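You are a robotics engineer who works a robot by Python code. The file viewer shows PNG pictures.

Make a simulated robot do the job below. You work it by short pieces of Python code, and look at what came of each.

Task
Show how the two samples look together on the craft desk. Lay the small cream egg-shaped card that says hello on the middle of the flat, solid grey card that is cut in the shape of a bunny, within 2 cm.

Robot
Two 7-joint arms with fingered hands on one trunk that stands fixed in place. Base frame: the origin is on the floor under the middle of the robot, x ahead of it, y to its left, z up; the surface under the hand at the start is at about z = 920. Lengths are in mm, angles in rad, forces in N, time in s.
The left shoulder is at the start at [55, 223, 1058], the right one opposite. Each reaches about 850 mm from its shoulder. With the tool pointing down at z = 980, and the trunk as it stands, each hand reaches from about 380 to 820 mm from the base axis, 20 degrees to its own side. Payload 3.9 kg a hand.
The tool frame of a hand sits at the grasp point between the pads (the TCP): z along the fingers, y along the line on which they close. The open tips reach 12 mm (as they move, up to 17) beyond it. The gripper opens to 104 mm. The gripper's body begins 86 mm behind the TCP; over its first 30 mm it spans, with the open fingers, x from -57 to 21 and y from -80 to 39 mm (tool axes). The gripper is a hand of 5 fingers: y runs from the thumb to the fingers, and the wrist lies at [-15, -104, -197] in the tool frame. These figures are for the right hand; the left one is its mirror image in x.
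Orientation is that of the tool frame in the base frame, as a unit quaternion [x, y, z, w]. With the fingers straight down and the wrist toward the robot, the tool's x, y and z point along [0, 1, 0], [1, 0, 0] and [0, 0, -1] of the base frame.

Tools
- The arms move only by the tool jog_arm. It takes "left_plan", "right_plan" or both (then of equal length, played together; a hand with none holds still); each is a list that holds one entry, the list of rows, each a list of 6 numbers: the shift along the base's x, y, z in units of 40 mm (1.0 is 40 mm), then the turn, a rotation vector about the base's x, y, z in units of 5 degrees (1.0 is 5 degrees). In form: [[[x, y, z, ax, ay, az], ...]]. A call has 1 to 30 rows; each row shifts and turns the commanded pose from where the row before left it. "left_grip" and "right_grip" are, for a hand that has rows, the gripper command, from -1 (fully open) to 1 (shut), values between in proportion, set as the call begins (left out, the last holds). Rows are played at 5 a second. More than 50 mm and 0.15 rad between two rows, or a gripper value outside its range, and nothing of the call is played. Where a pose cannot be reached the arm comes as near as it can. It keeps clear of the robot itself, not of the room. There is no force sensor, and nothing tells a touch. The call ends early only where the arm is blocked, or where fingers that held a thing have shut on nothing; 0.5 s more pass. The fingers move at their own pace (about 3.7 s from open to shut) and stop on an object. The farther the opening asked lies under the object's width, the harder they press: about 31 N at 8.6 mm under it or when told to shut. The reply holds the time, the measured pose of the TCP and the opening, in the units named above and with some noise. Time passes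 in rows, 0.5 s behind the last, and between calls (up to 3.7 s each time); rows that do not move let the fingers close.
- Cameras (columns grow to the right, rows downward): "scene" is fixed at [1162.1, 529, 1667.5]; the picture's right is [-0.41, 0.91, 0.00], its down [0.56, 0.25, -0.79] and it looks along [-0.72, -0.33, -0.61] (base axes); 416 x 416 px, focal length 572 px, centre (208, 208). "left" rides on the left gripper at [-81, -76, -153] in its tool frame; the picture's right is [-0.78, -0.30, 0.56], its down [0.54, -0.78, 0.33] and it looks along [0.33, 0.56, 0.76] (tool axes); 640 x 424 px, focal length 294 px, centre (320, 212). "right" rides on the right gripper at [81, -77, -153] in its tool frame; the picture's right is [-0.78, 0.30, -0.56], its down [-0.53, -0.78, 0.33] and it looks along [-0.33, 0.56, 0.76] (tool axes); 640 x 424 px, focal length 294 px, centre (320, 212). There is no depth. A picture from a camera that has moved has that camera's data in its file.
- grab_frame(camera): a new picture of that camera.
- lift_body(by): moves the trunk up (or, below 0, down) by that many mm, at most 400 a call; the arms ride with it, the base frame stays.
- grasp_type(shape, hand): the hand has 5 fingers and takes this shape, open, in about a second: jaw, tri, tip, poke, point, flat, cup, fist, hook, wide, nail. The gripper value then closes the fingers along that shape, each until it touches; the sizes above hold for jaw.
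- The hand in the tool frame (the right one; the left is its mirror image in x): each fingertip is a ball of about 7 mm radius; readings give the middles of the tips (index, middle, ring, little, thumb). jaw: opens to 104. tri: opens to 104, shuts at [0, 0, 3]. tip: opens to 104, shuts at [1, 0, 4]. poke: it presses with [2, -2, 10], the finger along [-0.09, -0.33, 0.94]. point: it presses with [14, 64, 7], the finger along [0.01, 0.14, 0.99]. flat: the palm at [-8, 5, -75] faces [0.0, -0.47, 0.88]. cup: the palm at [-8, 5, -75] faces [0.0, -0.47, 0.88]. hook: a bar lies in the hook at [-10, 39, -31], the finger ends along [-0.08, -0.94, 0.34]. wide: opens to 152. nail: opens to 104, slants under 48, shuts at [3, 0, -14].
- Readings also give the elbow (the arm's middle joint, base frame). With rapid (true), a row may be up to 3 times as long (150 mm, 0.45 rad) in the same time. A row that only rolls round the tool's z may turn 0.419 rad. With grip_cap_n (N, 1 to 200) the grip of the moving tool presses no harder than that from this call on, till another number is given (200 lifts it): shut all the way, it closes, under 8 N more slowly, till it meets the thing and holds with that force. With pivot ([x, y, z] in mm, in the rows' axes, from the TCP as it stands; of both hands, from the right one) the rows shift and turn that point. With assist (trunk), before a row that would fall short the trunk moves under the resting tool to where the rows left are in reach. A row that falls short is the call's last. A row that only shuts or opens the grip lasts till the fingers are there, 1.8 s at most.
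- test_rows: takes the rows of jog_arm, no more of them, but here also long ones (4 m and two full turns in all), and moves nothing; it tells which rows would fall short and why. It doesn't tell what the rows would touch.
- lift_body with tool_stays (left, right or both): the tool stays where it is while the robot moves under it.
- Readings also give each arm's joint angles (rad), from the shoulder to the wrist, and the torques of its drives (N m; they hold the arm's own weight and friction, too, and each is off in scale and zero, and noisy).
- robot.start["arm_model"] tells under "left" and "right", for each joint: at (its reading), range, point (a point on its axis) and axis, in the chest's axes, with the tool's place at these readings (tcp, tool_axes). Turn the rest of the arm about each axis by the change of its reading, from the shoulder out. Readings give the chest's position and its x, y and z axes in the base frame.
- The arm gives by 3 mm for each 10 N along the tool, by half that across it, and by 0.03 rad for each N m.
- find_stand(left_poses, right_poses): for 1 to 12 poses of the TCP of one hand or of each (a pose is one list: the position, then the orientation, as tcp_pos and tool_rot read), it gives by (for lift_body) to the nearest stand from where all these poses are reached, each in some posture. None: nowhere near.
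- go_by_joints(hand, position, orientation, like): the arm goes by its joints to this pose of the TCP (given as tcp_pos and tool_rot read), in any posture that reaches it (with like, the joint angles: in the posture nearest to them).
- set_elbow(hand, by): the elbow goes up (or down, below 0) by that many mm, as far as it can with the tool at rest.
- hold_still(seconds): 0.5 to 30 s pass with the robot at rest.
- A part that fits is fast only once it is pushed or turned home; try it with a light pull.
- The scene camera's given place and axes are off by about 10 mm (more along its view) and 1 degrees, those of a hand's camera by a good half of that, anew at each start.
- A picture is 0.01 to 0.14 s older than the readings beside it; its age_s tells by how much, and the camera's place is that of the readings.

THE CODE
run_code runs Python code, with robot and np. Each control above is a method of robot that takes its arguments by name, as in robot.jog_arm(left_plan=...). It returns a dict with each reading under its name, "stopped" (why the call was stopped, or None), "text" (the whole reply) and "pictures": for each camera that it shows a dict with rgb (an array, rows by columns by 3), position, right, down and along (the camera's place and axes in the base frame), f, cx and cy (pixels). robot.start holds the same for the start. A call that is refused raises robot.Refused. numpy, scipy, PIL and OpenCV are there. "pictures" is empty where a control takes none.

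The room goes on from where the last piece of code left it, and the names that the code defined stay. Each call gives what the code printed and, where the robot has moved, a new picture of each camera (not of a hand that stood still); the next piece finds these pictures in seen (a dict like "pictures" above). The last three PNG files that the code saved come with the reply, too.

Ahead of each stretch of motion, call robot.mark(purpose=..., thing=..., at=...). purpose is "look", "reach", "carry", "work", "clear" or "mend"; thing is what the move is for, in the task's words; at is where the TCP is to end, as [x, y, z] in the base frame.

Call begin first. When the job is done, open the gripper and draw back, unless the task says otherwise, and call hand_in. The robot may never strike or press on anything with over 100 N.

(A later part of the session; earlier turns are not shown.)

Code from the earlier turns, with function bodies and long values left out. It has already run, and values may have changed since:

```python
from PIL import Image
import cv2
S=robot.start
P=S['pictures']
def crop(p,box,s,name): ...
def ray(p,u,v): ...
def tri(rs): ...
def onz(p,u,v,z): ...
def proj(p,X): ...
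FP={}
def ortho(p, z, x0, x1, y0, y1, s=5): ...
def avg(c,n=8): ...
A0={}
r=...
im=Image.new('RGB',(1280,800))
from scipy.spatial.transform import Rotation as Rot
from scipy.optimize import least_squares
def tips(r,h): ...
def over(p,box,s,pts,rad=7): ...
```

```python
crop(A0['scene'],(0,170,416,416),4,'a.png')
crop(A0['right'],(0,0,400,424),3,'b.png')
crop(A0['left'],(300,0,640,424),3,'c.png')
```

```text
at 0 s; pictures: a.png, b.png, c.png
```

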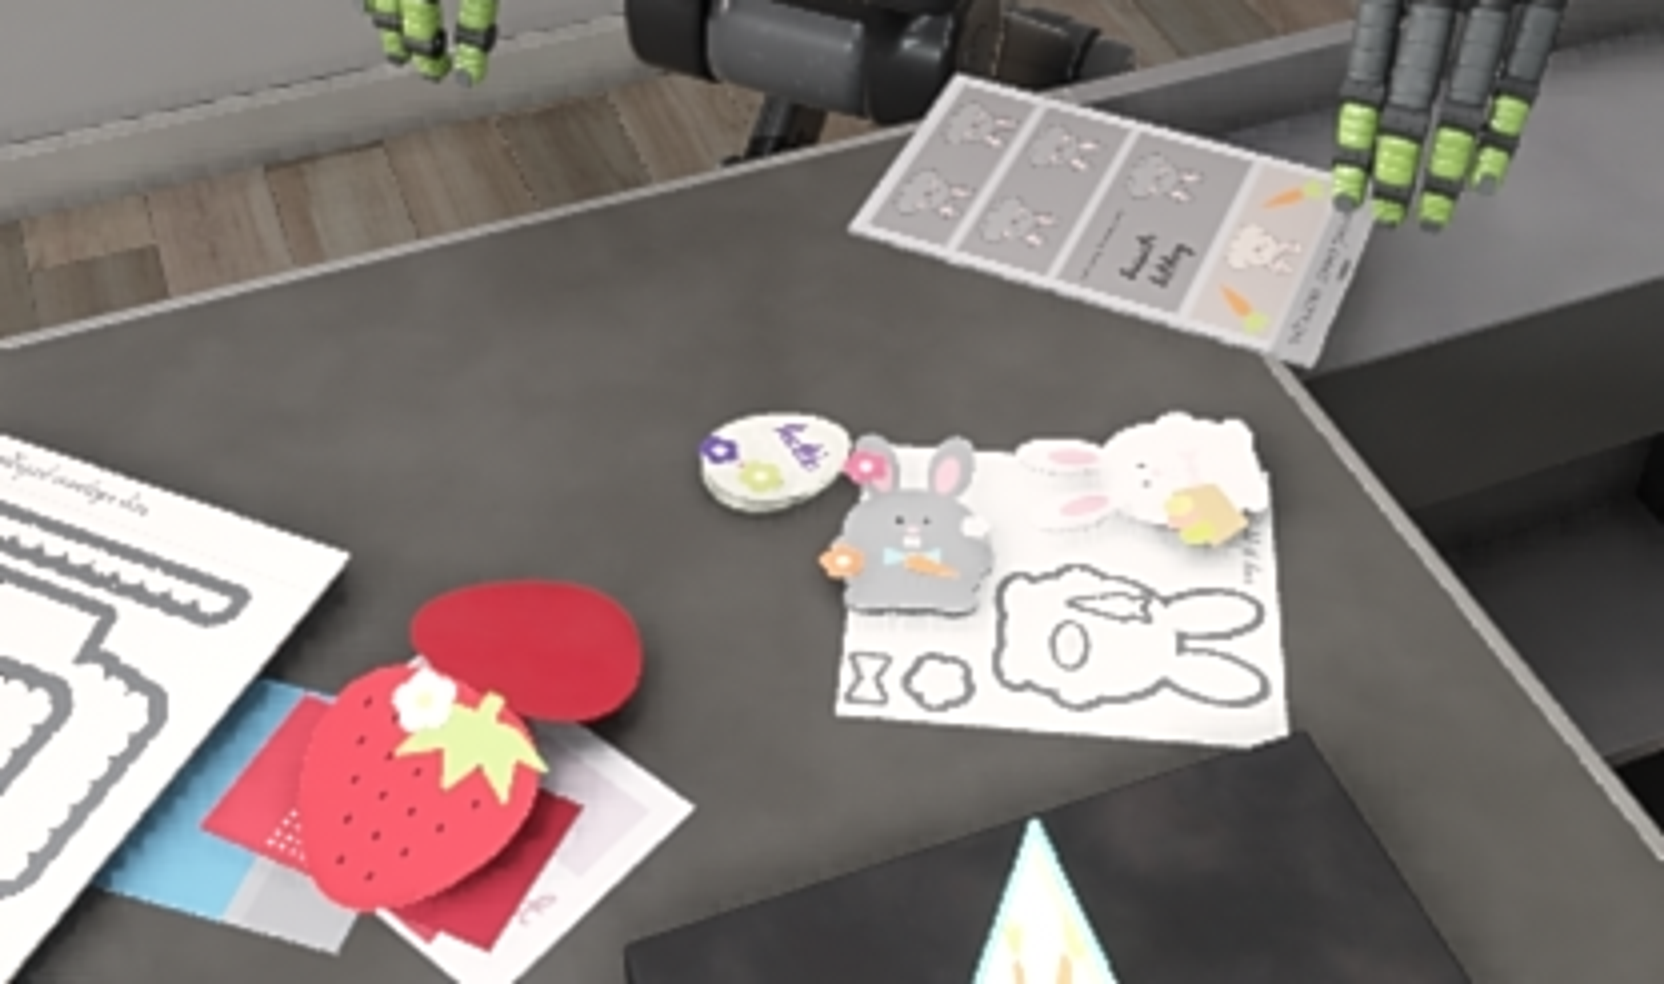

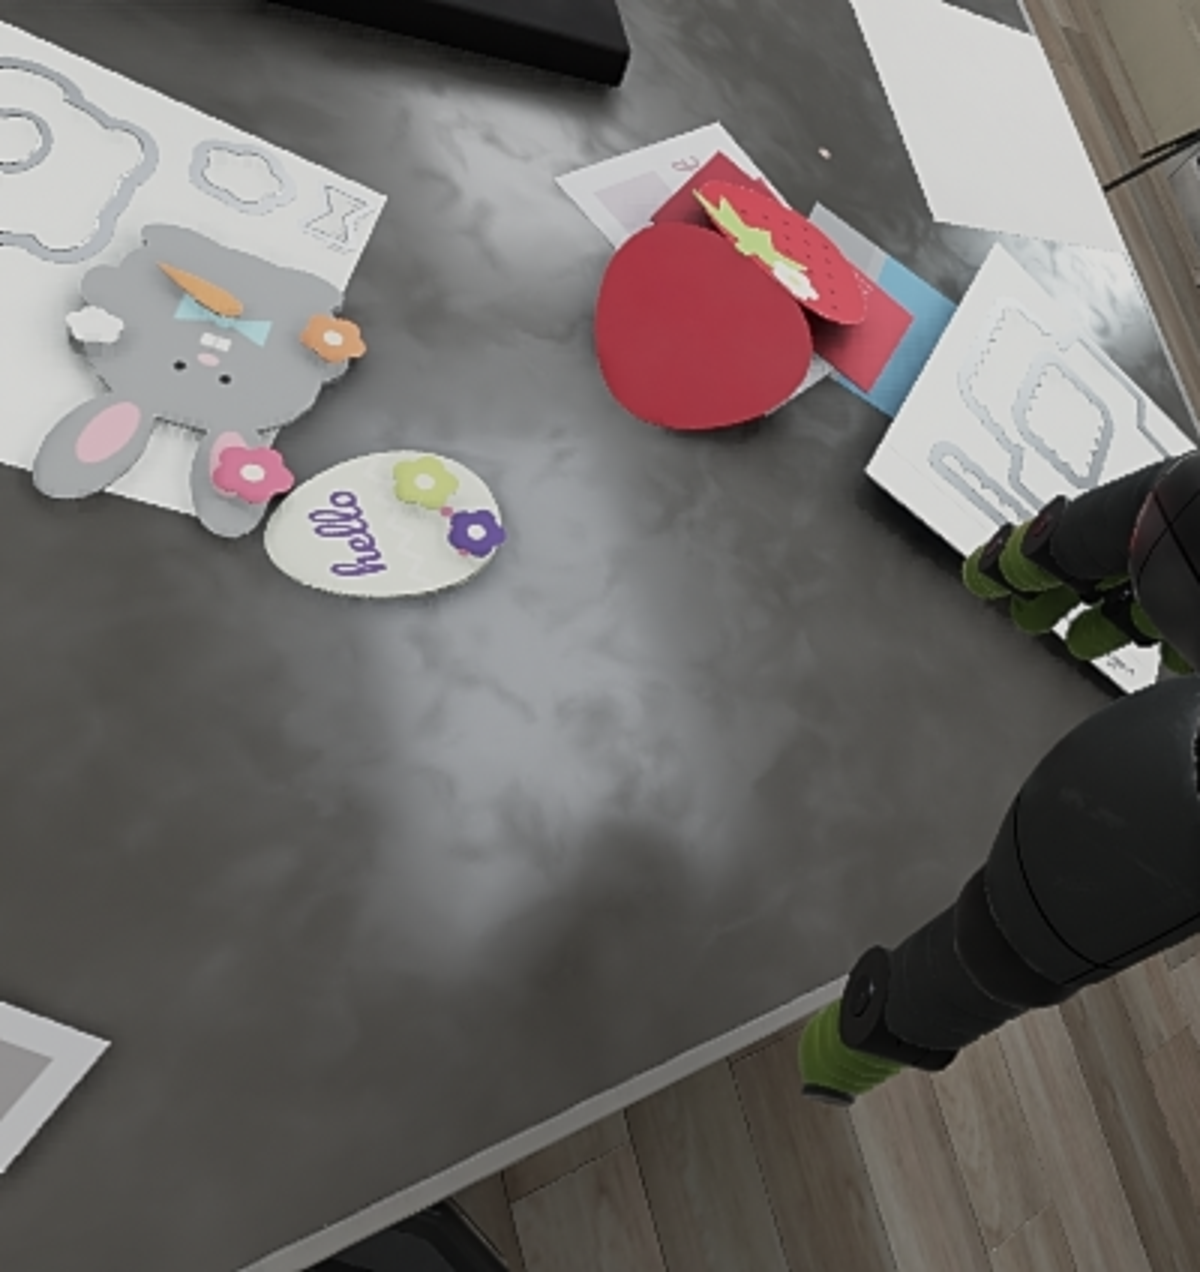

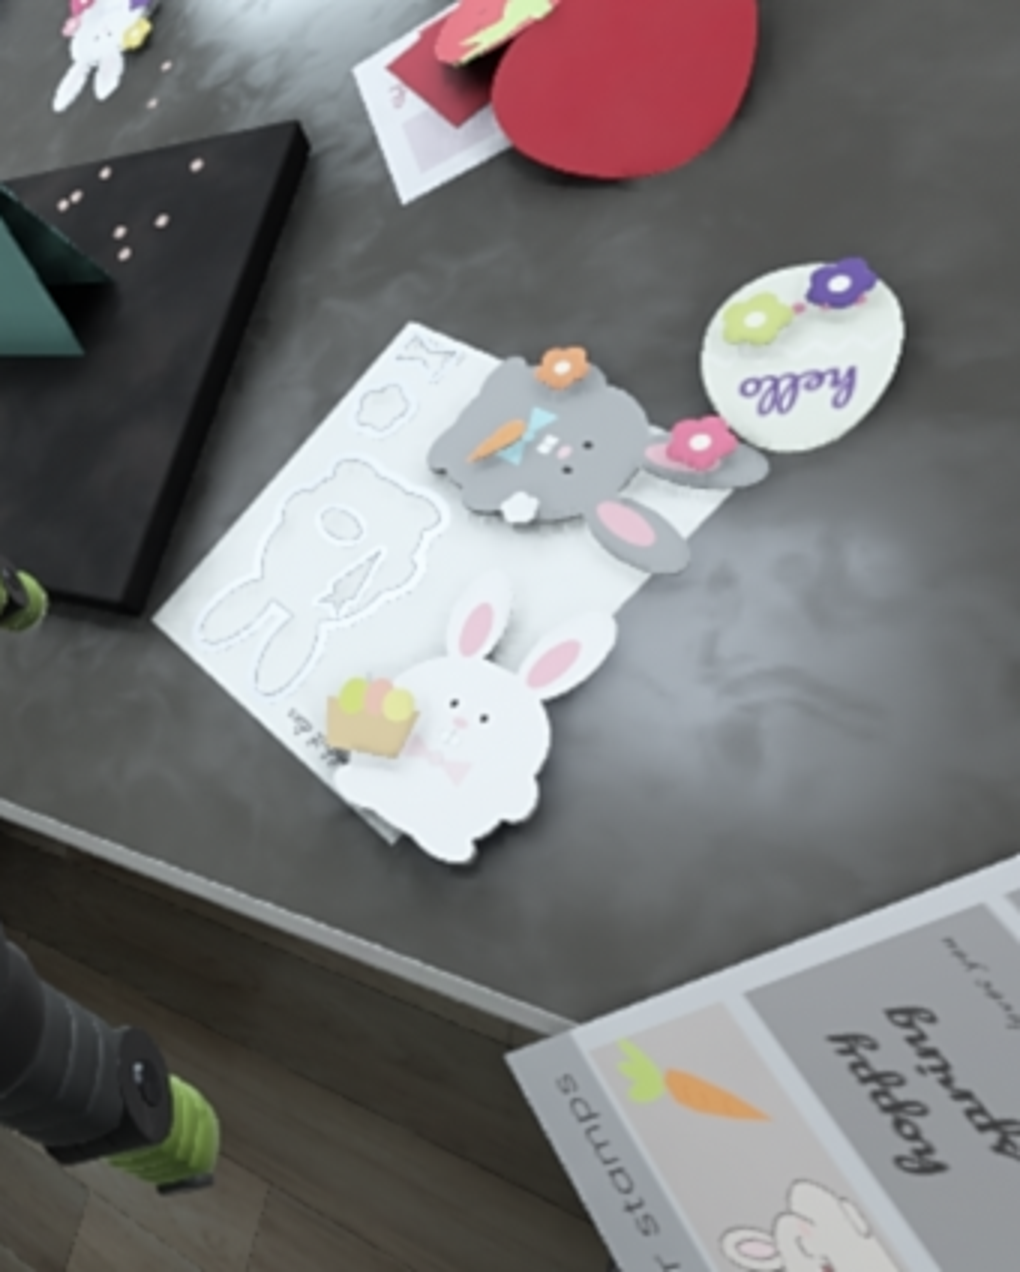

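```python
sc=lambda a,b:(a/4,170+b/4); rc=lambda a,b:(a/3,b/3); lc=lambda a,b:(300+a/3,b/3)
FP['pcorner']={'scene':sc(695,806),'right':rc(555,179),'left':lc(404,204)}
FP['pcorner2']={'right':rc(719,121),'left':lc(353,69)}
FP['red1']={'scene':sc(584,805),'right':rc(651,219),'left':lc(458,128)}
FP['red2']={'scene':sc(489,953),'right':rc(720,151),'left':lc(386,67)}
FP['stamp1']={'scene':sc(849,231),'right':rc(111,1043)}
FP['stamp2']={'scene':sc(1313,368),'left':lc(504,1055)}
FP['env']={'scene':sc(350,553),'right':rc(865,469)}
FP['blue']={'scene':sc(337,954),'right':rc(817,202)}
FP['red3']={'scene':sc(201,828),'right':rc(915,319)}
FP['box']={'scene':sc(625,946),'right':rc(631,47),'left':lc(299,120)}
FP['weye1']={'scene':sc(1140,464),'left':lc(484,718)}
FP['weye2']={'scene':sc(1146,483),'left':lc(454,703)}
VIEWS={'scene':('scene',A0['scene']),'right':('right',A0['right']),'left':('left',A0['left'])}
KN=[]
for X,(a,b) in zip(tips(S,'right'),[(338,618),(263,608),(192,575),(133,478),(572,343)]): KN.append(('scene',X,(75+a/8,110+b/8),0.9))
for X,(a,b) in zip(tips(S,'left'),[(137,625),(217,657),(310,664),(417,592)]): KN.append(('scene',X,(320+a/8,140+b/8),0.9))
for i,(a,b) in zip([0,1,2,4],[(358,204),(422,250),(495,286),(156,853)]): KN.append(('right',tips(S,'right')[i],(240+a/4,140+b/4),1.8))
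for i,(a,b) in zip([0,1,2,4],[(427,166),(357,215),(279,250),(641,882)]): KN.append(('left',tips(S,'left')[i],(200+a/4,160+b/4),1.8))
CI={'scene':0,'right':1,'left':2}
def corr(p,c):
    R=np.array([p['right'],p['down'],p['along']],float).T
    R2=R@Rot.from_rotvec(c[3:]).as_matrix()
    q=dict(p);q['position']=np.array(p['position'])+R@c[:3];q['right'],q['down'],q['along']=R2.T
    return q
def bundle(verbose=True):
    names=list(FP)
    x0=np.concatenate([np.zeros(18)]+[tri([ray(VIEWS[v][1],*uv) for v,uv in FP[n].items()])[0] for n in names])
    def res(x):
        C=x[:18].reshape(3,6);X=x[18:].reshape(-1,3)
        V={v:corr(p,C[CI[c]]) for v,(c,p) in VIEWS.items()}
        r=[C[0]/[7,7,12,.012,.012,.012],C[1]/[4,4,6,.007,.007,.007],C[2]/[4,4,6,.007,.007,.007]]
        for n,Xn in zip(names,X):
            for v,uv in FP[n].items(): r.append((proj(V[v],Xn)-uv)/0.5)
        for v,Xk,uv,s in KN: r.append((proj(V[v],Xk)-uv)/s)
        return np.concatenate(r)
    s=least_squares(res,x0,x_scale='jac',loss='soft_l1',f_scale=2)
    C=s.x[:18].reshape(3,6);X=dict(zip(names,s.x[18:].reshape(-1,3)))
    sd=np.sqrt(np.diag(np.linalg.inv(s.jac.T@s.jac)))
    if verbose:
        print(C.round(4),'rms',np.sqrt(np.mean(s.fun**2)),'max',np.abs(s.fun).max())
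        for i,n in enumerate(names): print(n,X[n].round(1),sd[18+3*i:21+3*i].round(1))
        print(s.fun[-2*len(KN):].round(1))
    return C,X
C,X=bundle()
for c,n in zip(['scene','right','left'],'abc'):
    Image.fromarray(ortho(corr(A0[c],C[CI[c]]),X['o'][2],430,590,160,340,5)).save(n+'.png')
```

```text
[[ 1.5518e+00 -1.9961e+00 -9.2384e+00  2.0000e-04  1.1000e-02  6.2000e-03]
 [ 5.5574e+00  2.4662e+00 -8.4879e+00 -2.3000e-03 -2.3000e-03 -1.0200e-02]
 [-9.2330e-01 -3.1983e+00  5.7563e+00  1.0700e-02 -1.5000e-03  5.1000e-03]] rms 0.44867097974350645 max 1.8337699213614655
purple [505.3 190.2 930.1] [1.  0.7 1.3]
green [512.1 214.  929.3] [1.  0.7 1.3]
pink [483.6 253.5 925.7] [1.  0.7 1.3]
orange [542.1 267.6 927.7] [1.1 0.7 1.3]
eye1 [507.6 279.9 924.9] [1.  0.7 1.3]
eye2 [503.3 291.1 924.9] [1.  0.7 1.3]
corner [614.  295.5 920.6] [1.2 0.8 1.4]
carrot [529.3 316.9 927.9] [1.1 0.7 1.3]
white [499.1 312.9 927.1] [1.  0.7 1.3]
o [492.3 230.1 924.7] [1.  0.7 1.3]
dot [507.1 202.4 928. ] [1.  0.7 1.3]
nose [510.6 287.6 924.6] [1.  0.7 1.3]
pcorner [678.1 261.9 920.7] [1.3 0.9 1.5]
pcorner2 [785.8 231.5 920.3] [2.7 1.1 2.5]
red1 [695.5 222.3 921.6] [1.3 0.9 1.6]
red2 [767.1 221.2 921.1] [1.4 1.1 1.8]
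stamp1 [328.  178.5 922. ] [1.2 0.8 2.2]
stamp2 [332.7 423.8 921.4] [1.2 0.9 1.9]
env [633.5  77.5 940.5] [1.2 1.  1.5]
blue [789.1 169.  919.1] [1.4 1.2 1.9]
red3 [764.1  90.1 920.8] [1.4 1.3 1.8]
box [756.  273.9 942.2] [1.3 1.  1.7]
weye1 [433.1 368.3 926.7] [1.1 0.8 1.5]
weye2 [443.6 374.2 926.8] [1.1 0.8 1.5]
[-0.4 -0.3  0.7 -0.2  0.5 -0.2 -0.1  0.6 -0.1  0.2 -0.  -0.   0.1 -0.7
  0.6 -0.2 -0.4  0.8  0.6  0.9  0.1  0.3  0.9  0.3 -0.1 -0.6 -0.3  0.2
  0.7 -0.1 -0.4  0.6 -0.3 -0.4]
at 0 s; pictures: a.png, b.png, c.png
```

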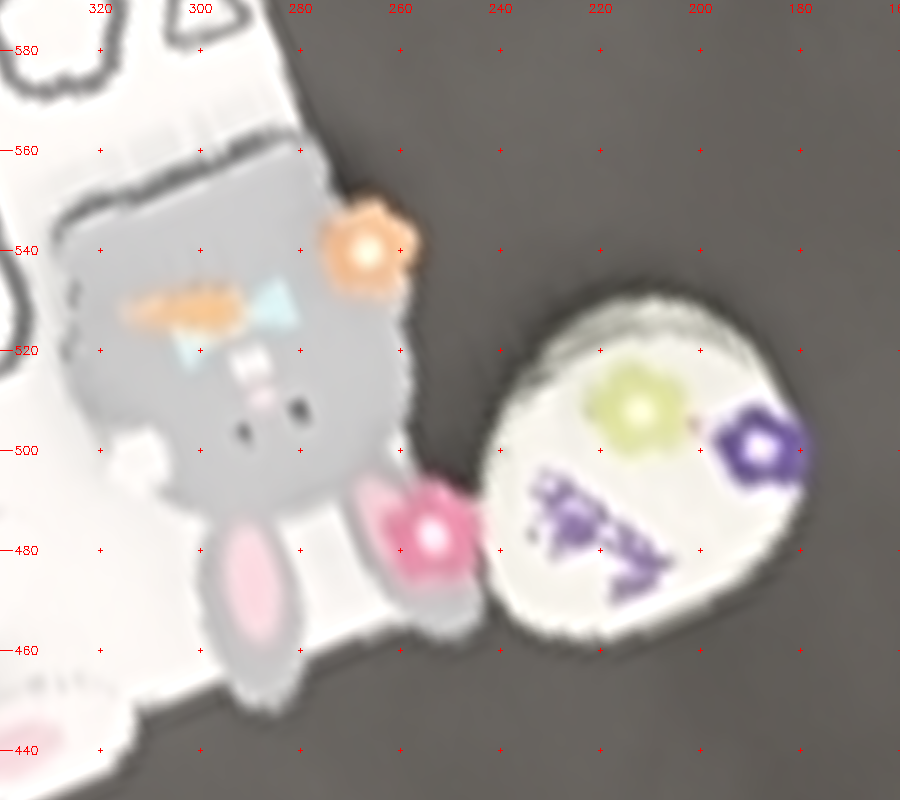

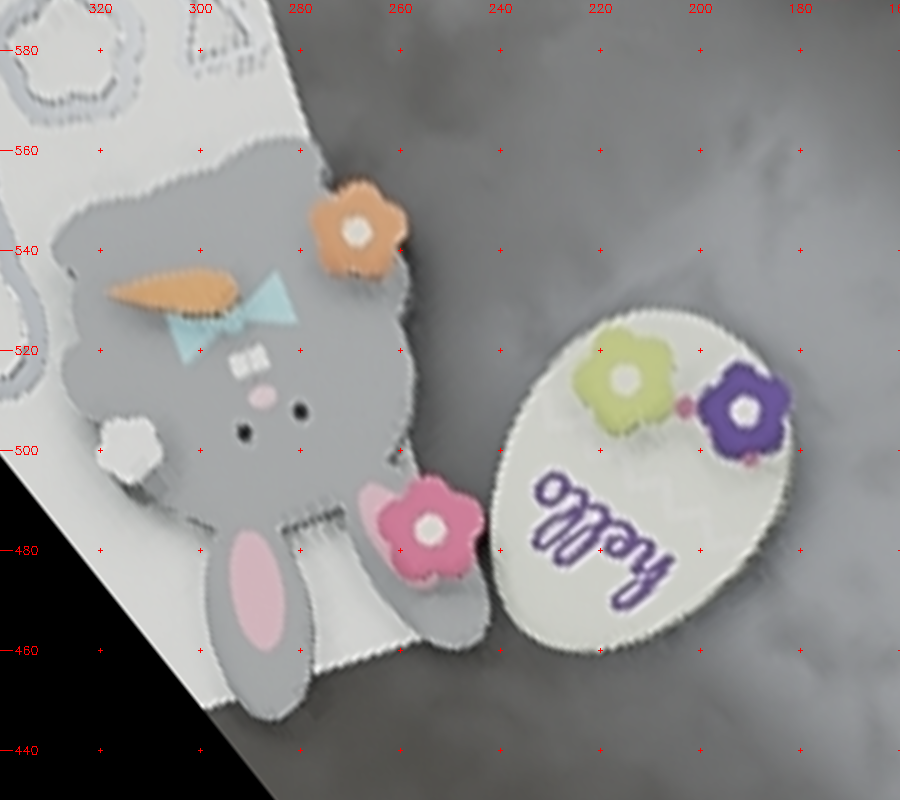

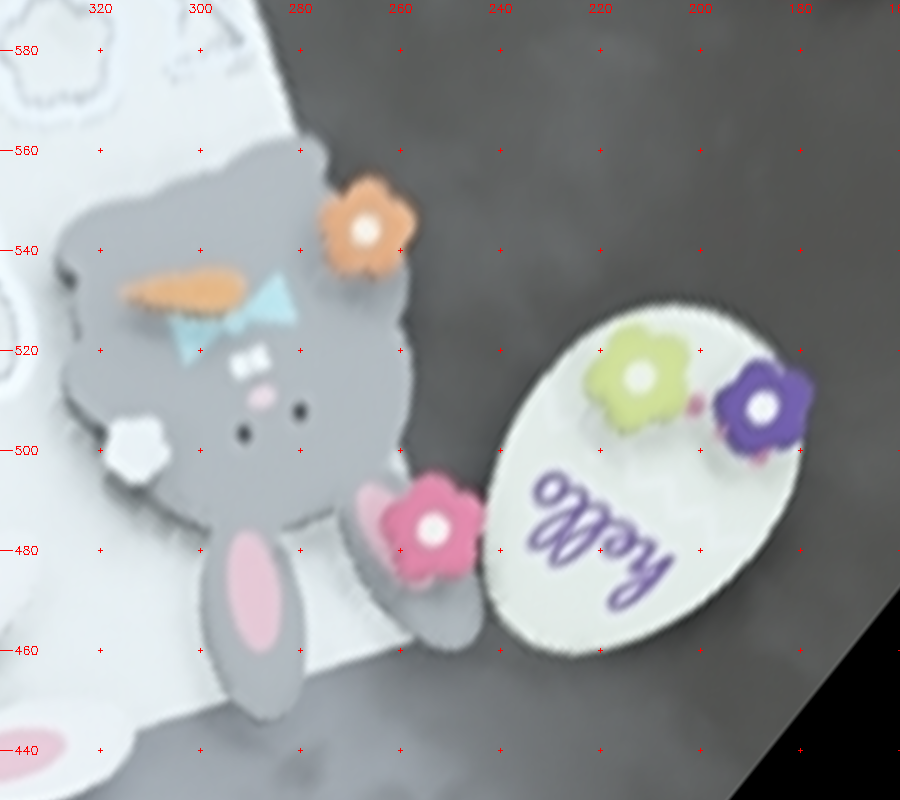

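```python
from scipy import ndimage as ni
def plane_img(p,zf,x0,x1,y0,y1,s=5):
    xs=x1-(np.arange(int((x1-x0)*s))+.5)/s; ys=y1-(np.arange(int((y1-y0)*s))+.5)/s
    Xg,Yg=np.meshgrid(xs,ys,indexing='ij')
    uv=proj(p,np.stack([Xg,Yg,zf(Xg,Yg)],-1)).astype('float32')-0.5
    return cv2.remap(np.asarray(p['rgb']).astype('uint8'),uv[...,0],uv[...,1],cv2.INTER_CUBIC),Xg,Yg
def polyc(pts):
    q=np.array([(590-b/5,340-a/5) for a,b in pts],'float32'); m=cv2.moments(q)
    return q,np.array([m['m10'],m['m01']])/m['m00'],np.degrees(.5*np.arctan2(2*m['mu11'],m['mu20']-m['mu02']))
bun=[(52,243),(80,210),(200,178),(250,145),(305,138),(325,160),(335,195),(400,255),(410,290),(402,325),(415,385),(395,465),(440,510),(487,595),(480,638),(450,648),(400,615),(360,555),(342,505),(285,525),(312,620),(305,690),(272,720),(230,690),(206,600),(213,530),(150,490),(70,405),(62,365),(75,335),(75,275)]
q,cb,ab=polyc(bun);print('bunny centroid',cb,ab,cv2.minAreaRect(q))
u=np.array([np.cos(np.radians(21)),np.sin(np.radians(21))]);v=np.array([-u[1],u[0]])
print('bbox centre',u*((q@u).min()+(q@u).max())/2+v*((q@v).min()+(q@v).max())/2)
zf=lambda x,y:925.6+0.115*((x-494)*0.8-(y-212)*0.6)
for c in ['right','left']:
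    im,Xg,Yg=plane_img(corr(A0[c],C[CI[c]]),zf,450,540,170,243)
    g=im.astype(float); th=180 if c=='right' else 175
    m=g[...,1]>th; m=ni.binary_opening(m,iterations=2); lab,n=ni.label(m); m=lab==lab[230,150]
    pts=np.stack([Xg[m],Yg[m]],-1).astype('float32'); h=cv2.convexHull(pts)[:,0]; mo=cv2.moments(h)
    ce=np.array([mo['m10'],mo['m01']])/mo['m00']; an=.5*np.arctan2(2*mo['mu11'],mo['mu20']-mo['mu02'])
    u=np.array([np.cos(an),np.sin(an)]);v=np.array([-u[1],u[0]])
    print(c,ce,np.degrees(an),((h-ce)@u).min(),((h-ce)@u).max(),((h-ce)@v).min(),((h-ce)@v).max())
R0=Rot.from_matrix(np.array([[0,1,0],[1,0,0],[0,0,-1]]).T)
def rows_to(p0,r0,p1,r1,n,ctrl=None):
    t=np.linspace(0,1,n+1); s=t*t*(3-2*t)
    cp=[np.array(p0,float)]+[np.array(c,float) for c in (ctrl or [])]+[np.array(p1,float)]
    from math import comb
    k=len(cp)-1
    ps=sum(comb(k,i)*((1-s)**(k-i)*s**i)[:,None]*cp[i] for i in range(k+1))
    rv=(r1*r0.inv()).as_rotvec()
    return [[*((ps[i+1]-ps[i])/40).tolist(),*(np.degrees(rv)*(s[i+1]-s[i])/5).tolist()] for i in range(n)]
p0=np.array(S['right_tcp_pos']);r0=Rot.from_quat(S['right_tool_rot'])
Rg=Rot.from_euler('z',53,degrees=True)*R0
rows=rows_to(p0,r0,[494,211,975],Rg,12)+rows_to([494,211,975],Rg,[494,211,935],Rg,3)+rows_to([494,211,935],Rg,[509,287,945],Rg,8,[[494,211,990],[509,287,990]])
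print(robot.test_rows(right_plan=[rows])['text'])
```

```text
bunny centroid [510.95033057 287.53504434] 21.1836772377172 ((504.3800964355469, 285.4982604980469), (108.98735809326172, 72.36154174804688), 20.924503326416016)
bbox centre [504.41541645 285.48218274]
right [493.32928615 212.94432709] -36.76203019670392 -36.47566480542185 33.839000406896425 -27.259379812276485 27.14202989448972
left [493.37255127 213.10706533] -35.511855083292666 -36.255038264557655 34.14494478189327 -27.60058163159761 27.12870910556594
every row is in reach
right fingertips at the last pose, as now bent (base frame): [[538.0, 335.0, 943.0], [552.0, 326.0, 942.0], [565.0, 316.0, 946.0], [576.0, 305.0, 965.0], [472.0, 238.0, 944.0]]
at 0 s; pictures: scene
```

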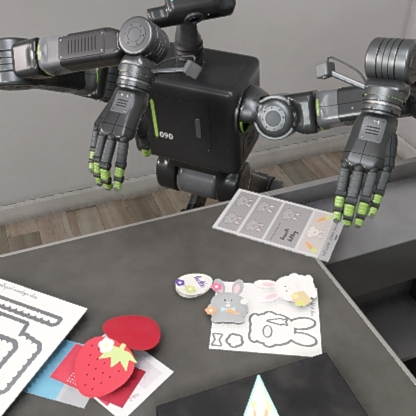

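```python
Rg=Rot.from_euler('z',54,degrees=True)*R0
robot.mark(purpose='reach',thing='small cream egg-shaped card that says hello',at=[495,211,935])
r=robot.grasp_type(shape='tri',hand='right')
cmd_p,cmd_r=np.array(r['right_tcp_pos']),Rot.from_quat(r['right_tool_rot'])
def show(r):
    print('stopped',r['stopped'],'t',r['time'])
    for k in ['tcp_pos','tool_rot','finger_gap','fingertips','joint angles','joint torques','elbow']: print(k,np.array(r['right_'+k]).tolist())
    print('tips base',tips(r,'right').round(1).tolist())
def go(p,rot,n,ctrl=None,**kw):
    global cmd_p,cmd_r
    r=robot.jog_arm(right_plan=[rows_to(cmd_p,cmd_r,p,rot,n,ctrl)],**kw)
    cmd_p,cmd_r=np.array(p,float),rot
    show(r);return r
r1=go([495,211,968],Rg,12,[[490,200,1040]],right_grip=1-2*66/104)
```

```text
stopped None t 4.5
tcp_pos [492.8, 208.9, 971.3]
tool_rot [0.308, 0.951, -0.002, -0.001]
finger_gap 65.7
fingertips [[7.9, 39.4, 3.8], [-9.2, 39.4, 4.3], [-24.7, -7.9, -56.2], [-36.4, -8.3, -61.8], [-0.2, -40.0, 2.4]]
joint angles [1.941, -0.073, -1.487, 1.306, -1.681, 1.114, -2.634]
joint torques [16.17, 3.46, 6.82, -1.31, -0.37, -0.7, -0.07]
elbow [372.2, -179.8, 1128.1]
tips base [[509.5, 245.4, 967.3], [523.3, 235.4, 966.8], [508.4, 188.2, 1027.5], [517.6, 181.0, 1033.1], [469.5, 176.4, 969.1]]
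at 4 s; pictures: scene, right
```

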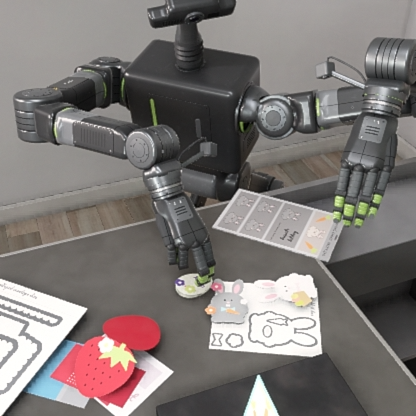

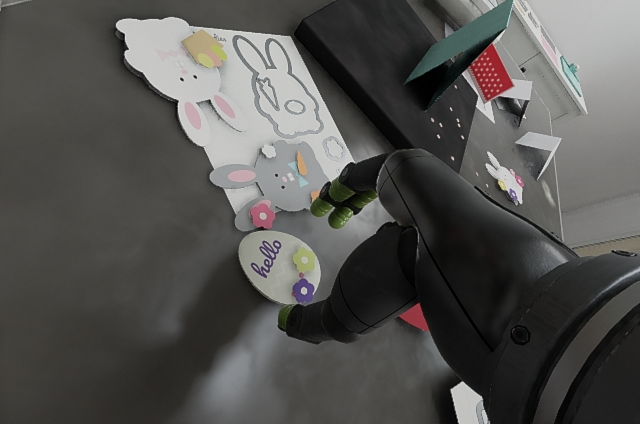

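```python
show(r)
print(r1['text'])
A1={}
for c in P: A1[c],rr=avg(c,4)
print(rr.keys())
for c in A1: print(c,A1[c]['position'],A1[c]['along'])
print(seen['right']['position'], {k:v['position'] for k,v in r1['pictures'].items()})
crop(A1['right'],(190,120,390,350),5,'a.png')
crop(A1['left'],(420,30,640,220),5,'b.png')
Image.fromarray(over(corr(A1['scene'],C[0]),(150,220,260,330),9,tips(r1,'right'))).save('c.png')
for n in X: print(n,((proj(corr(A1['right'],C[1]),X[n])-[190,120])*5).round())
```

```text
stopped None t 0.9
tcp_pos [432.6, 62.6, 1102.3]
tool_rot [0.708, 0.706, -0.001, 0.0]
finger_gap 102.2
fingertips [[7.4, 57.9, 2.4], [-9.3, 58.5, 4.0], [-25.3, -7.7, -49.7], [-36.1, -8.9, -55.0], [0.0, -58.8, 1.7]]
joint angles [2.201, 0.124, -1.279, 1.672, -1.721, 1.854, -1.639]
joint torques [13.9, 3.06, 6.44, -2.38, -0.72, -0.09, -0.05]
elbow [344.5, -244.6, 1209.5]
tips base [[490.5, 69.8, 1099.8], [491.1, 53.1, 1098.2], [424.9, 37.4, 1152.0], [423.7, 26.6, 1157.4], [373.8, 62.8, 1100.7]]
time: 4.5
left_tcp_pos: [390.2, 446.2, 1122.7]
left_tool_rot: [0.707, 0.707, -0.001, 0.0]
left_finger_gap: 103.7
left_shape: jaw
left_fingertips: [[-5.9, 58.1, 3.3], [10.3, 58.9, 4.3], [28.5, 59.9, 0.1], [43.6, 57.4, -18.8], [-0.5, -59.1, 2.2]]
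left_joint angles: [0.52, 1.897, 0.255, 1.808, 1.866, -1.459, 0.307]
left_joint torques: [5.48, 11.78, 4.71, -2.01, -0.24, 0.86, -0.12]
left_elbow: [35.5, 533.5, 1167.3]
right_tcp_pos: [492.8, 208.9, 971.3]
right_tool_rot: [0.308, 0.951, -0.002, -0.001]
right_finger_gap: 65.7
right_shape: tri
right_fingertips: [[7.9, 39.4, 3.8], [-9.2, 39.4, 4.3], [-24.7, -7.9, -56.2], [-36.4, -8.3, -61.8], [-0.2, -40.0, 2.4]]
right_joint angles: [1.941, -0.073, -1.487, 1.306, -1.681, 1.114, -2.634]
right_joint torques: [16.17, 3.46, 6.82, -1.31, -0.37, -0.7, -0.07]
right_elbow: [372.2, -179.8, 1128.1]
right joints allow a turn about the tool's z of: [1.047, -0.175]
trunk travel left (down, up): [-182.0, 210.0]
chest position: [17.5, 3.0, 1064.3]
chest axes: [[0.9876, -0.0004, -0.1569], [0.0, 1.0, -0.0027], [0.1569, 0.0027, 0.9876]]
dict_keys(['stopped', 'text', 'taken', 'pictures'])
scene [1162.1  529.  1667.5] [-0.7223 -0.3254 -0.6102]
right [ 383.9  195.7 1122.1] [ 0.595   0.2521 -0.7632]
left [ 312.4  365.1 1277. ] [ 0.5551  0.3326 -0.7624]
[ 383.9  195.7 1122.1] {}
purple [561. 867.]
green [566. 710.]
pink [356. 488.]
orange [644. 403.]
eye1 [459. 340.]
eye2 [426. 280.]
corner [863. 297.]
carrot [535. 153.]
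white [389. 158.]
o [427. 630.]
dot [549. 788.]
nose [466. 301.]
pcorner [1089.  439.]
pcorner2 [1361.  539.]
red1 [1183.  592.]
red2 [1340.  578.]
stamp1 [-1228.  1400.]
stamp2 [-949. -731.]
env [1305. 1366.]
blue [1439.  762.]
red3 [1504. 1095.]
box [1327.  366.]
weye1 [ -53. -202.]
weye2 [  15. -217.]
at 4 s; pictures: a.png, b.png, c.png
```

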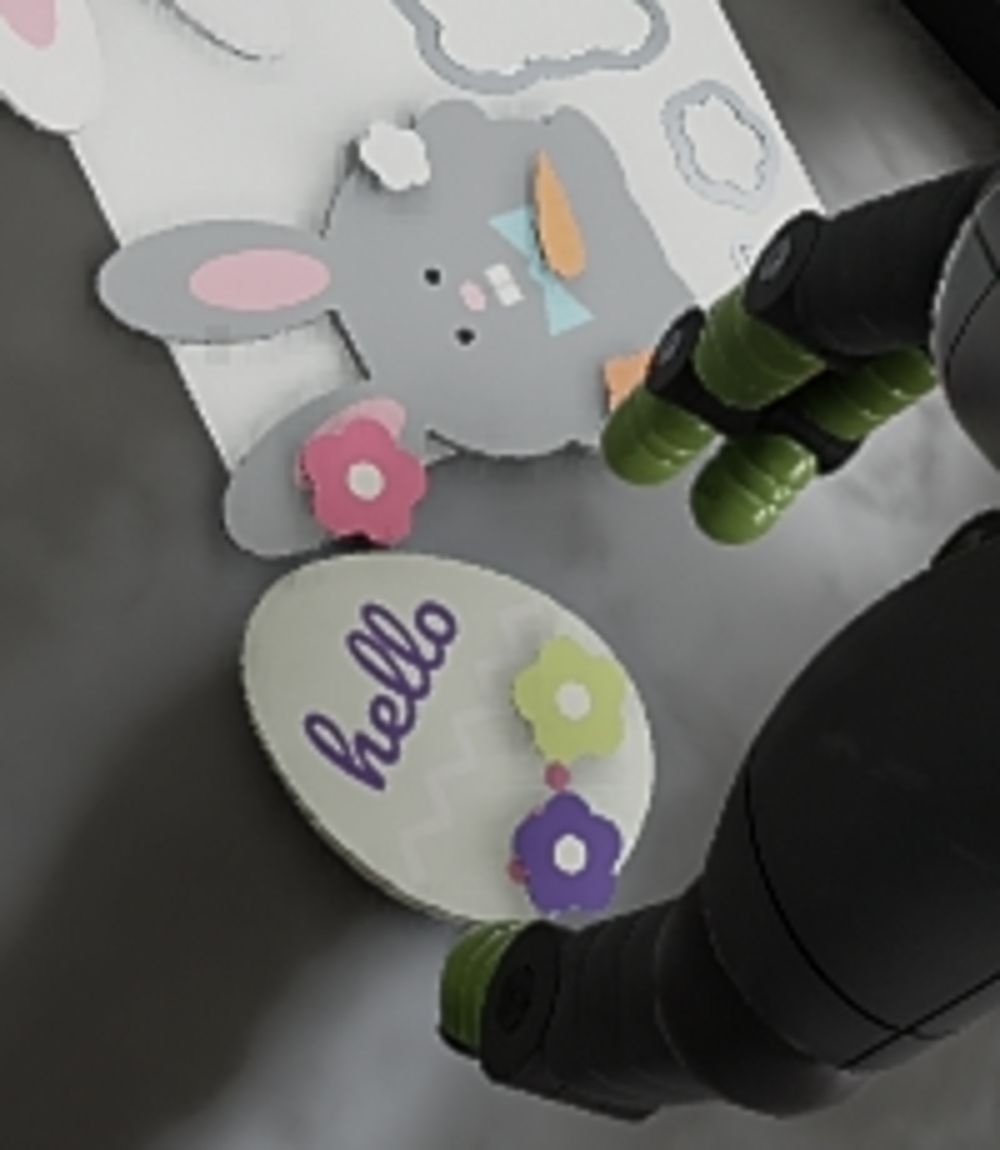

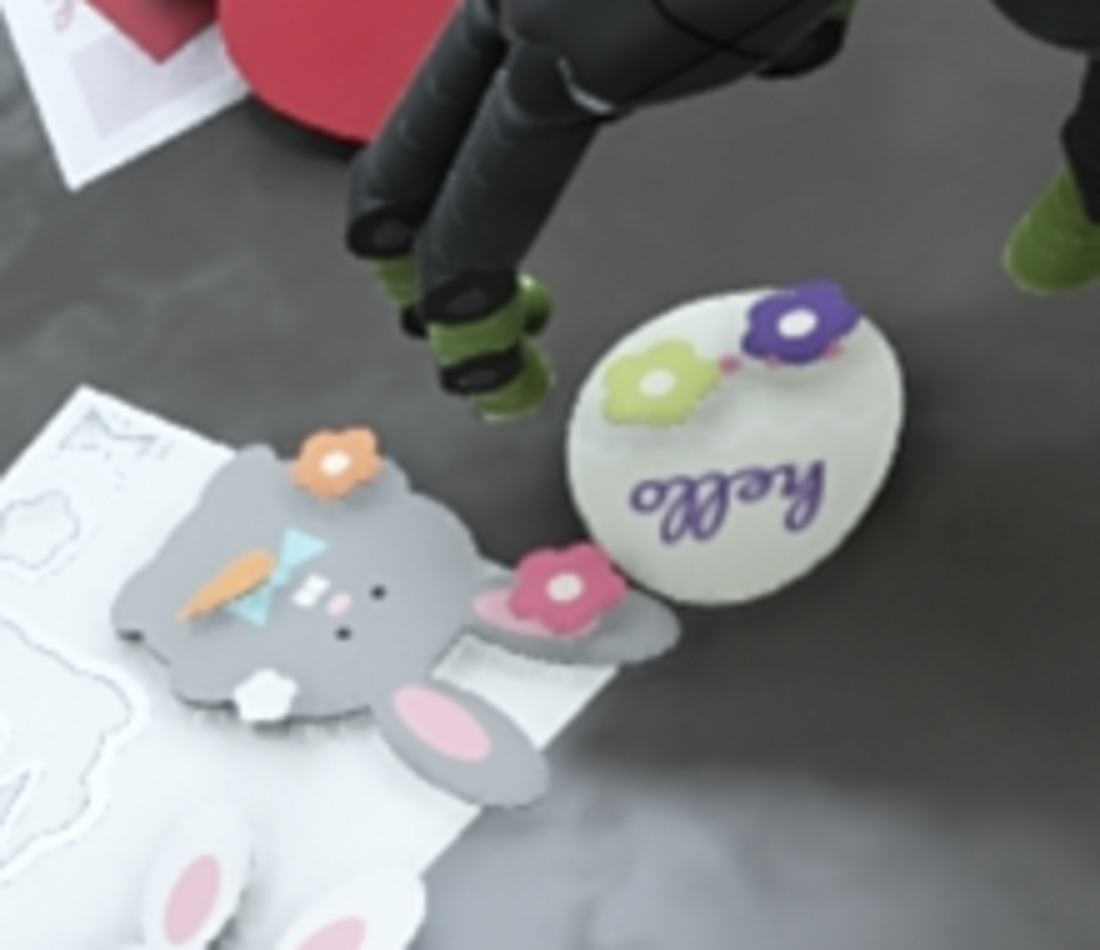

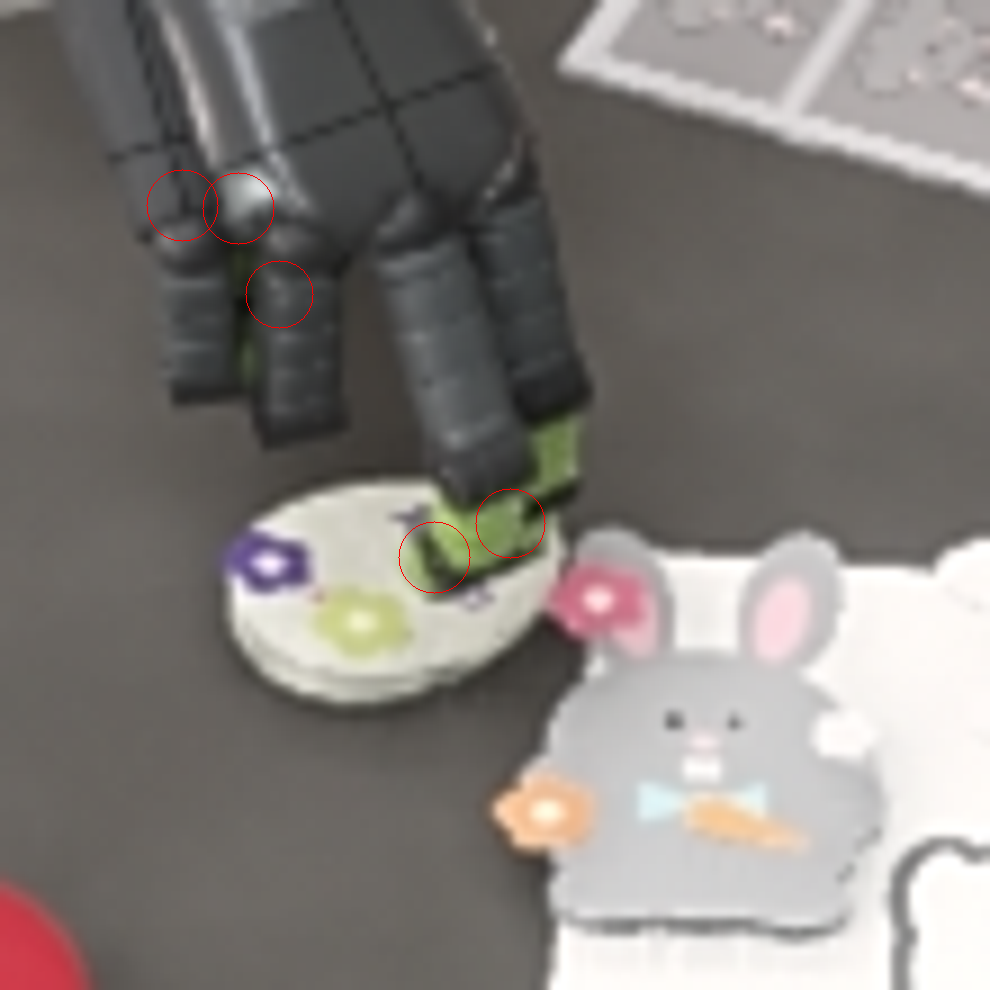

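```python
def camR(p): return np.array([p['right'],p['down'],p['along']],float).T
Rt0=Rot.from_quat(S['right_tool_rot']).as_matrix()
Rtc=Rt0.T@camR(P['right']); ptc=Rt0.T@(P['right']['position']-np.array(S['right_tcp_pos']))
def tcp_from(p):
    Rt=camR(p)@Rtc.T; return np.array(p['position'])-Rt@ptc,Rot.from_matrix(Rt)
pt,Rt=tcp_from(A1['right']);print(ptc,pt,np.degrees((Rt*Rg.inv()).as_rotvec()))
VIEWS['r1']=('right',A1['right'])
for n,(a,b) in {'purple':(570,854),'green':(573,701),'pink':(365,481),'eye1':(465,336),'eye2':(433,276),'carrot':(542,149),'white':(395,155),'o':(437,621),'dot':(557,776),'nose':(473,296)}.items(): FP[n]['r1']=(190+a/5,120+b/5)
T1=Rt.apply(np.array(r1['right_fingertips']))+pt
for i,(a,b) in zip([0,1],[(644,442),(733,501)]): KN.append(('r1',T1[i],(190+a/5,120+b/5),1.5))
for i,(a,b) in zip([0,4],[(514,380),(1047,254)]): KN.append(('left',T1[i],(420+a/5,30+b/5),1.0))
C,X=bundle()
Image.fromarray(over(corr(A1['right'],C[1]),(190,120,390,350),5,T1)).save('a.png')
Image.fromarray(over(corr(A1['left'],C[2]),(420,30,640,220),5,T1)).save('b.png')
Image.fromarray(ortho(corr(A1['right'],C[1]),X['o'][2]+.7,430,590,160,340,5)).save('c.png')
```

```text
[  81.78457756  -76.81542244 -152.30733321] [494.85420411 209.66166343 969.52635029] [-0.15666053  0.12023021  0.15579352]
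[[-1.7682e+00 -2.3115e+00 -9.4660e+00  3.0000e-04  1.4400e-02  7.3000e-03]
 [ 4.7628e+00  3.7222e+00 -9.8005e+00  1.2000e-03  9.0000e-04 -4.8000e-03]
 [-5.6330e-01 -2.2551e+00  5.1286e+00  1.5600e-02 -5.4000e-03  4.5000e-03]] rms 0.5471682213700726 max 2.655697382735866
purple [505.6 190.9 931.6] [0.7 0.4 1. ]
green [512.5 214.5 930.6] [0.7 0.4 0.9]
pink [484.2 254.  927.1] [0.6 0.4 0.9]
orange [542.8 267.9 929.1] [0.8 0.5 0.9]
eye1 [508.2 280.3 926.2] [0.7 0.5 0.9]
eye2 [504.  291.4 926.2] [0.7 0.5 0.9]
corner [614.9 295.7 922.3] [0.9 0.6 1. ]
carrot [530.1 317.2 929.5] [0.7 0.5 0.9]
white [499.8 313.3 928.3] [0.7 0.5 0.9]
o [492.9 230.6 926.2] [0.6 0.4 1. ]
dot [507.4 203.1 929.5] [0.7 0.4 1. ]
nose [511.3 287.9 926. ] [0.7 0.5 0.9]
pcorner [679.  262.  922.6] [1.  0.7 1. ]
pcorner2 [787.4 231.2 922.5] [2.6 1.  2.1]
red1 [696.4 222.3 923.5] [1.  0.8 1. ]
red2 [768.1 221.1 923.5] [1.1 0.9 1.1]
stamp1 [328.4 179.3 923.1] [0.6 0.6 2. ]
stamp2 [333.6 424.2 922.5] [0.9 0.8 1.7]
env [633.6  77.6 941.9] [1.  0.9 1.2]
blue [789.8 168.8 921.5] [1.2 1.1 1.3]
red3 [764.6  90.  922.8] [1.1 1.1 1.3]
box [757.1 273.8 944.5] [1.1 0.9 1.1]
weye1 [433.9 368.7 927.9] [0.8 0.6 1.3]
weye2 [444.4 374.5 928. ] [0.8 0.6 1.3]
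[-0.5  0.1  0.6  0.2  0.4  0.2 -0.3  1.  -0.4  0.5  0.   0.1  0.2 -0.5
  0.6 -0.1 -0.4  0.8  0.6  0.6  0.  -0.   0.8 -0.1  0.7 -1.6  0.1  0.3
  1.1 -0.   0.1  0.7 -0.1 -0.7  0.6  0.2  0.1  0.6 -1.1  0.7  2.7 -1.8]
at 4 s; pictures: a.png, b.png, c.png
```

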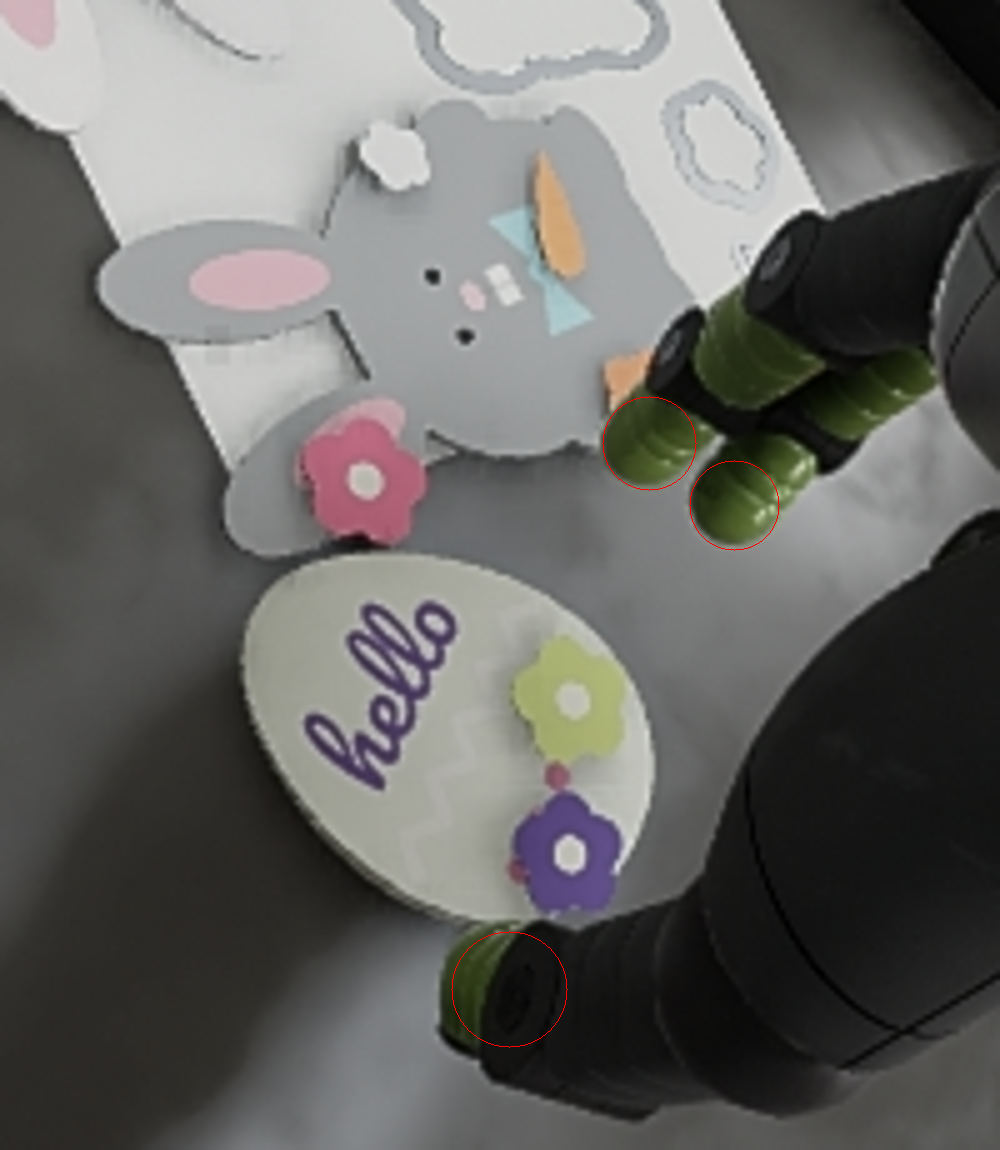

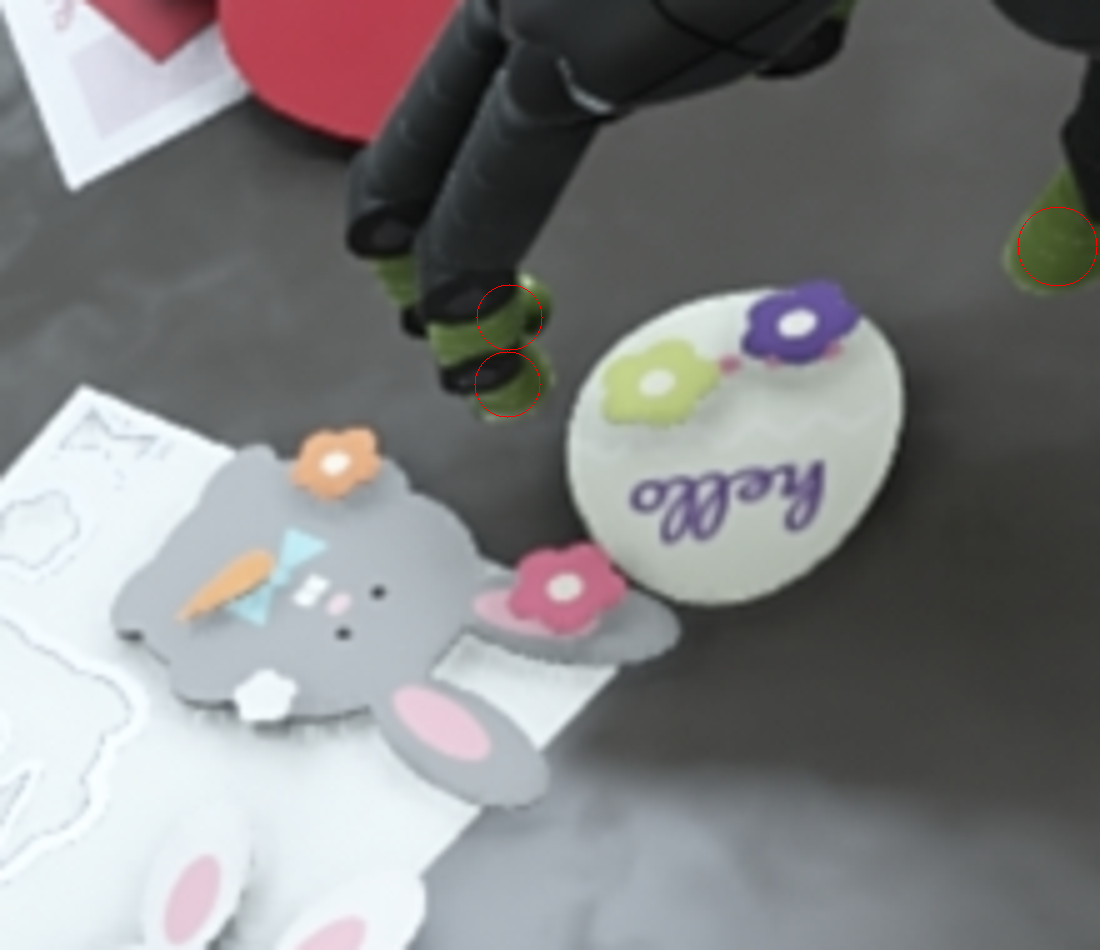

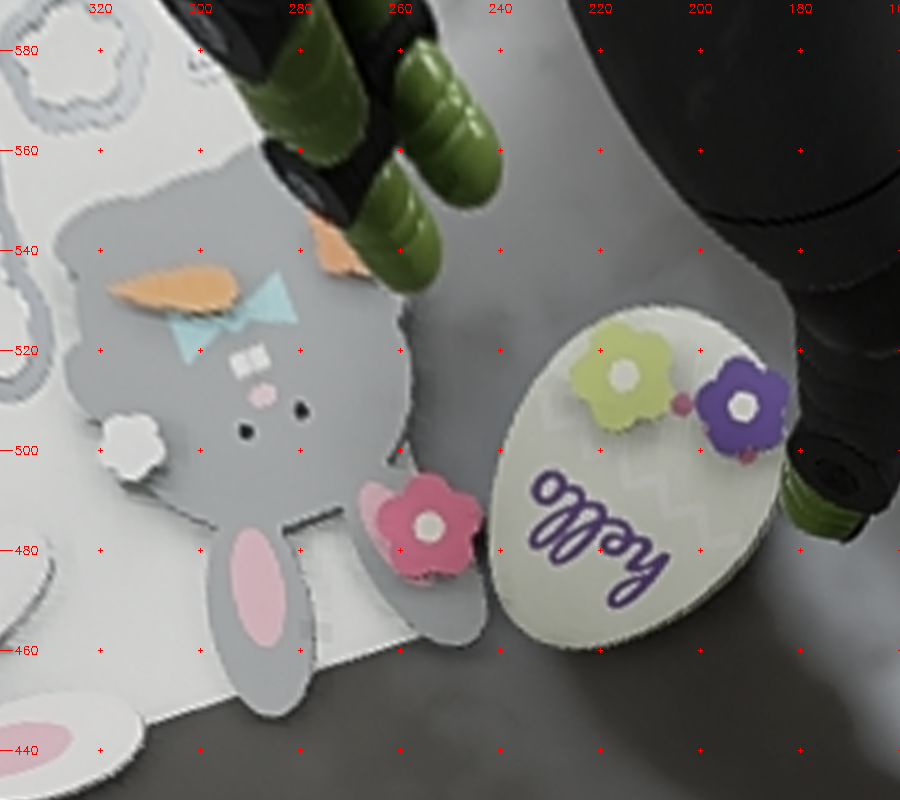

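```python
Rg2=Rg*Rot.from_euler('x',-1,degrees=True)
robot.mark(purpose='reach',thing='small cream egg-shaped card that says hello',at=[496,212,931])
r2=go([496.3,212.0,930.0],Rg2,7,right_grip=1-2*62.5/104)
A2={}
for c in P: A2[c],rr=avg(c,3)
pt,Rt=tcp_from(A2['right']);print(pt,np.degrees((Rt*Rg2.inv()).as_rotvec()))
T2=Rt.apply(np.array(r2['right_fingertips']))+pt;print(T2.round(1))
crop(A2['right'],(200,130,400,360),5,'a.png')
crop(A2['left'],(460,40,640,200),6,'b.png')
crop(A2['scene'],(150,220,260,330),9,'c.png')
```

```text
stopped None t 6.3
tcp_pos [497.4, 211.4, 931.6]
tool_rot [0.309, 0.951, 0.006, 0.001]
finger_gap 61.7
fingertips [[7.8, 37.9, 3.3], [-9.2, 38.4, 3.5], [-24.7, -7.9, -56.2], [-36.4, -8.3, -61.8], [0.5, -39.1, 2.7]]
joint angles [1.881, -0.066, -1.538, 1.337, -1.751, 1.045, -2.595]
joint torques [16.33, 2.13, 7.24, -0.44, -0.42, -0.7, -0.01]
elbow [377.0, -181.7, 1108.0]
tips base [[513.4, 246.7, 928.8], [527.4, 237.1, 928.5], [512.4, 189.9, 987.7], [521.6, 182.6, 993.2], [474.0, 180.1, 928.4]]
[498.10703268 211.8892997  931.8219505 ] [-0.28167803  0.23878769  0.11324425]
[[514.  247.2 928.9]
 [528.1 237.6 928.7]
 [513.1 190.5 987.9]
 [522.4 183.3 993.5]
 [474.8 180.5 928.7]]
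at 6 s; pictures: scene, right, a.png, b.png, c.png
```

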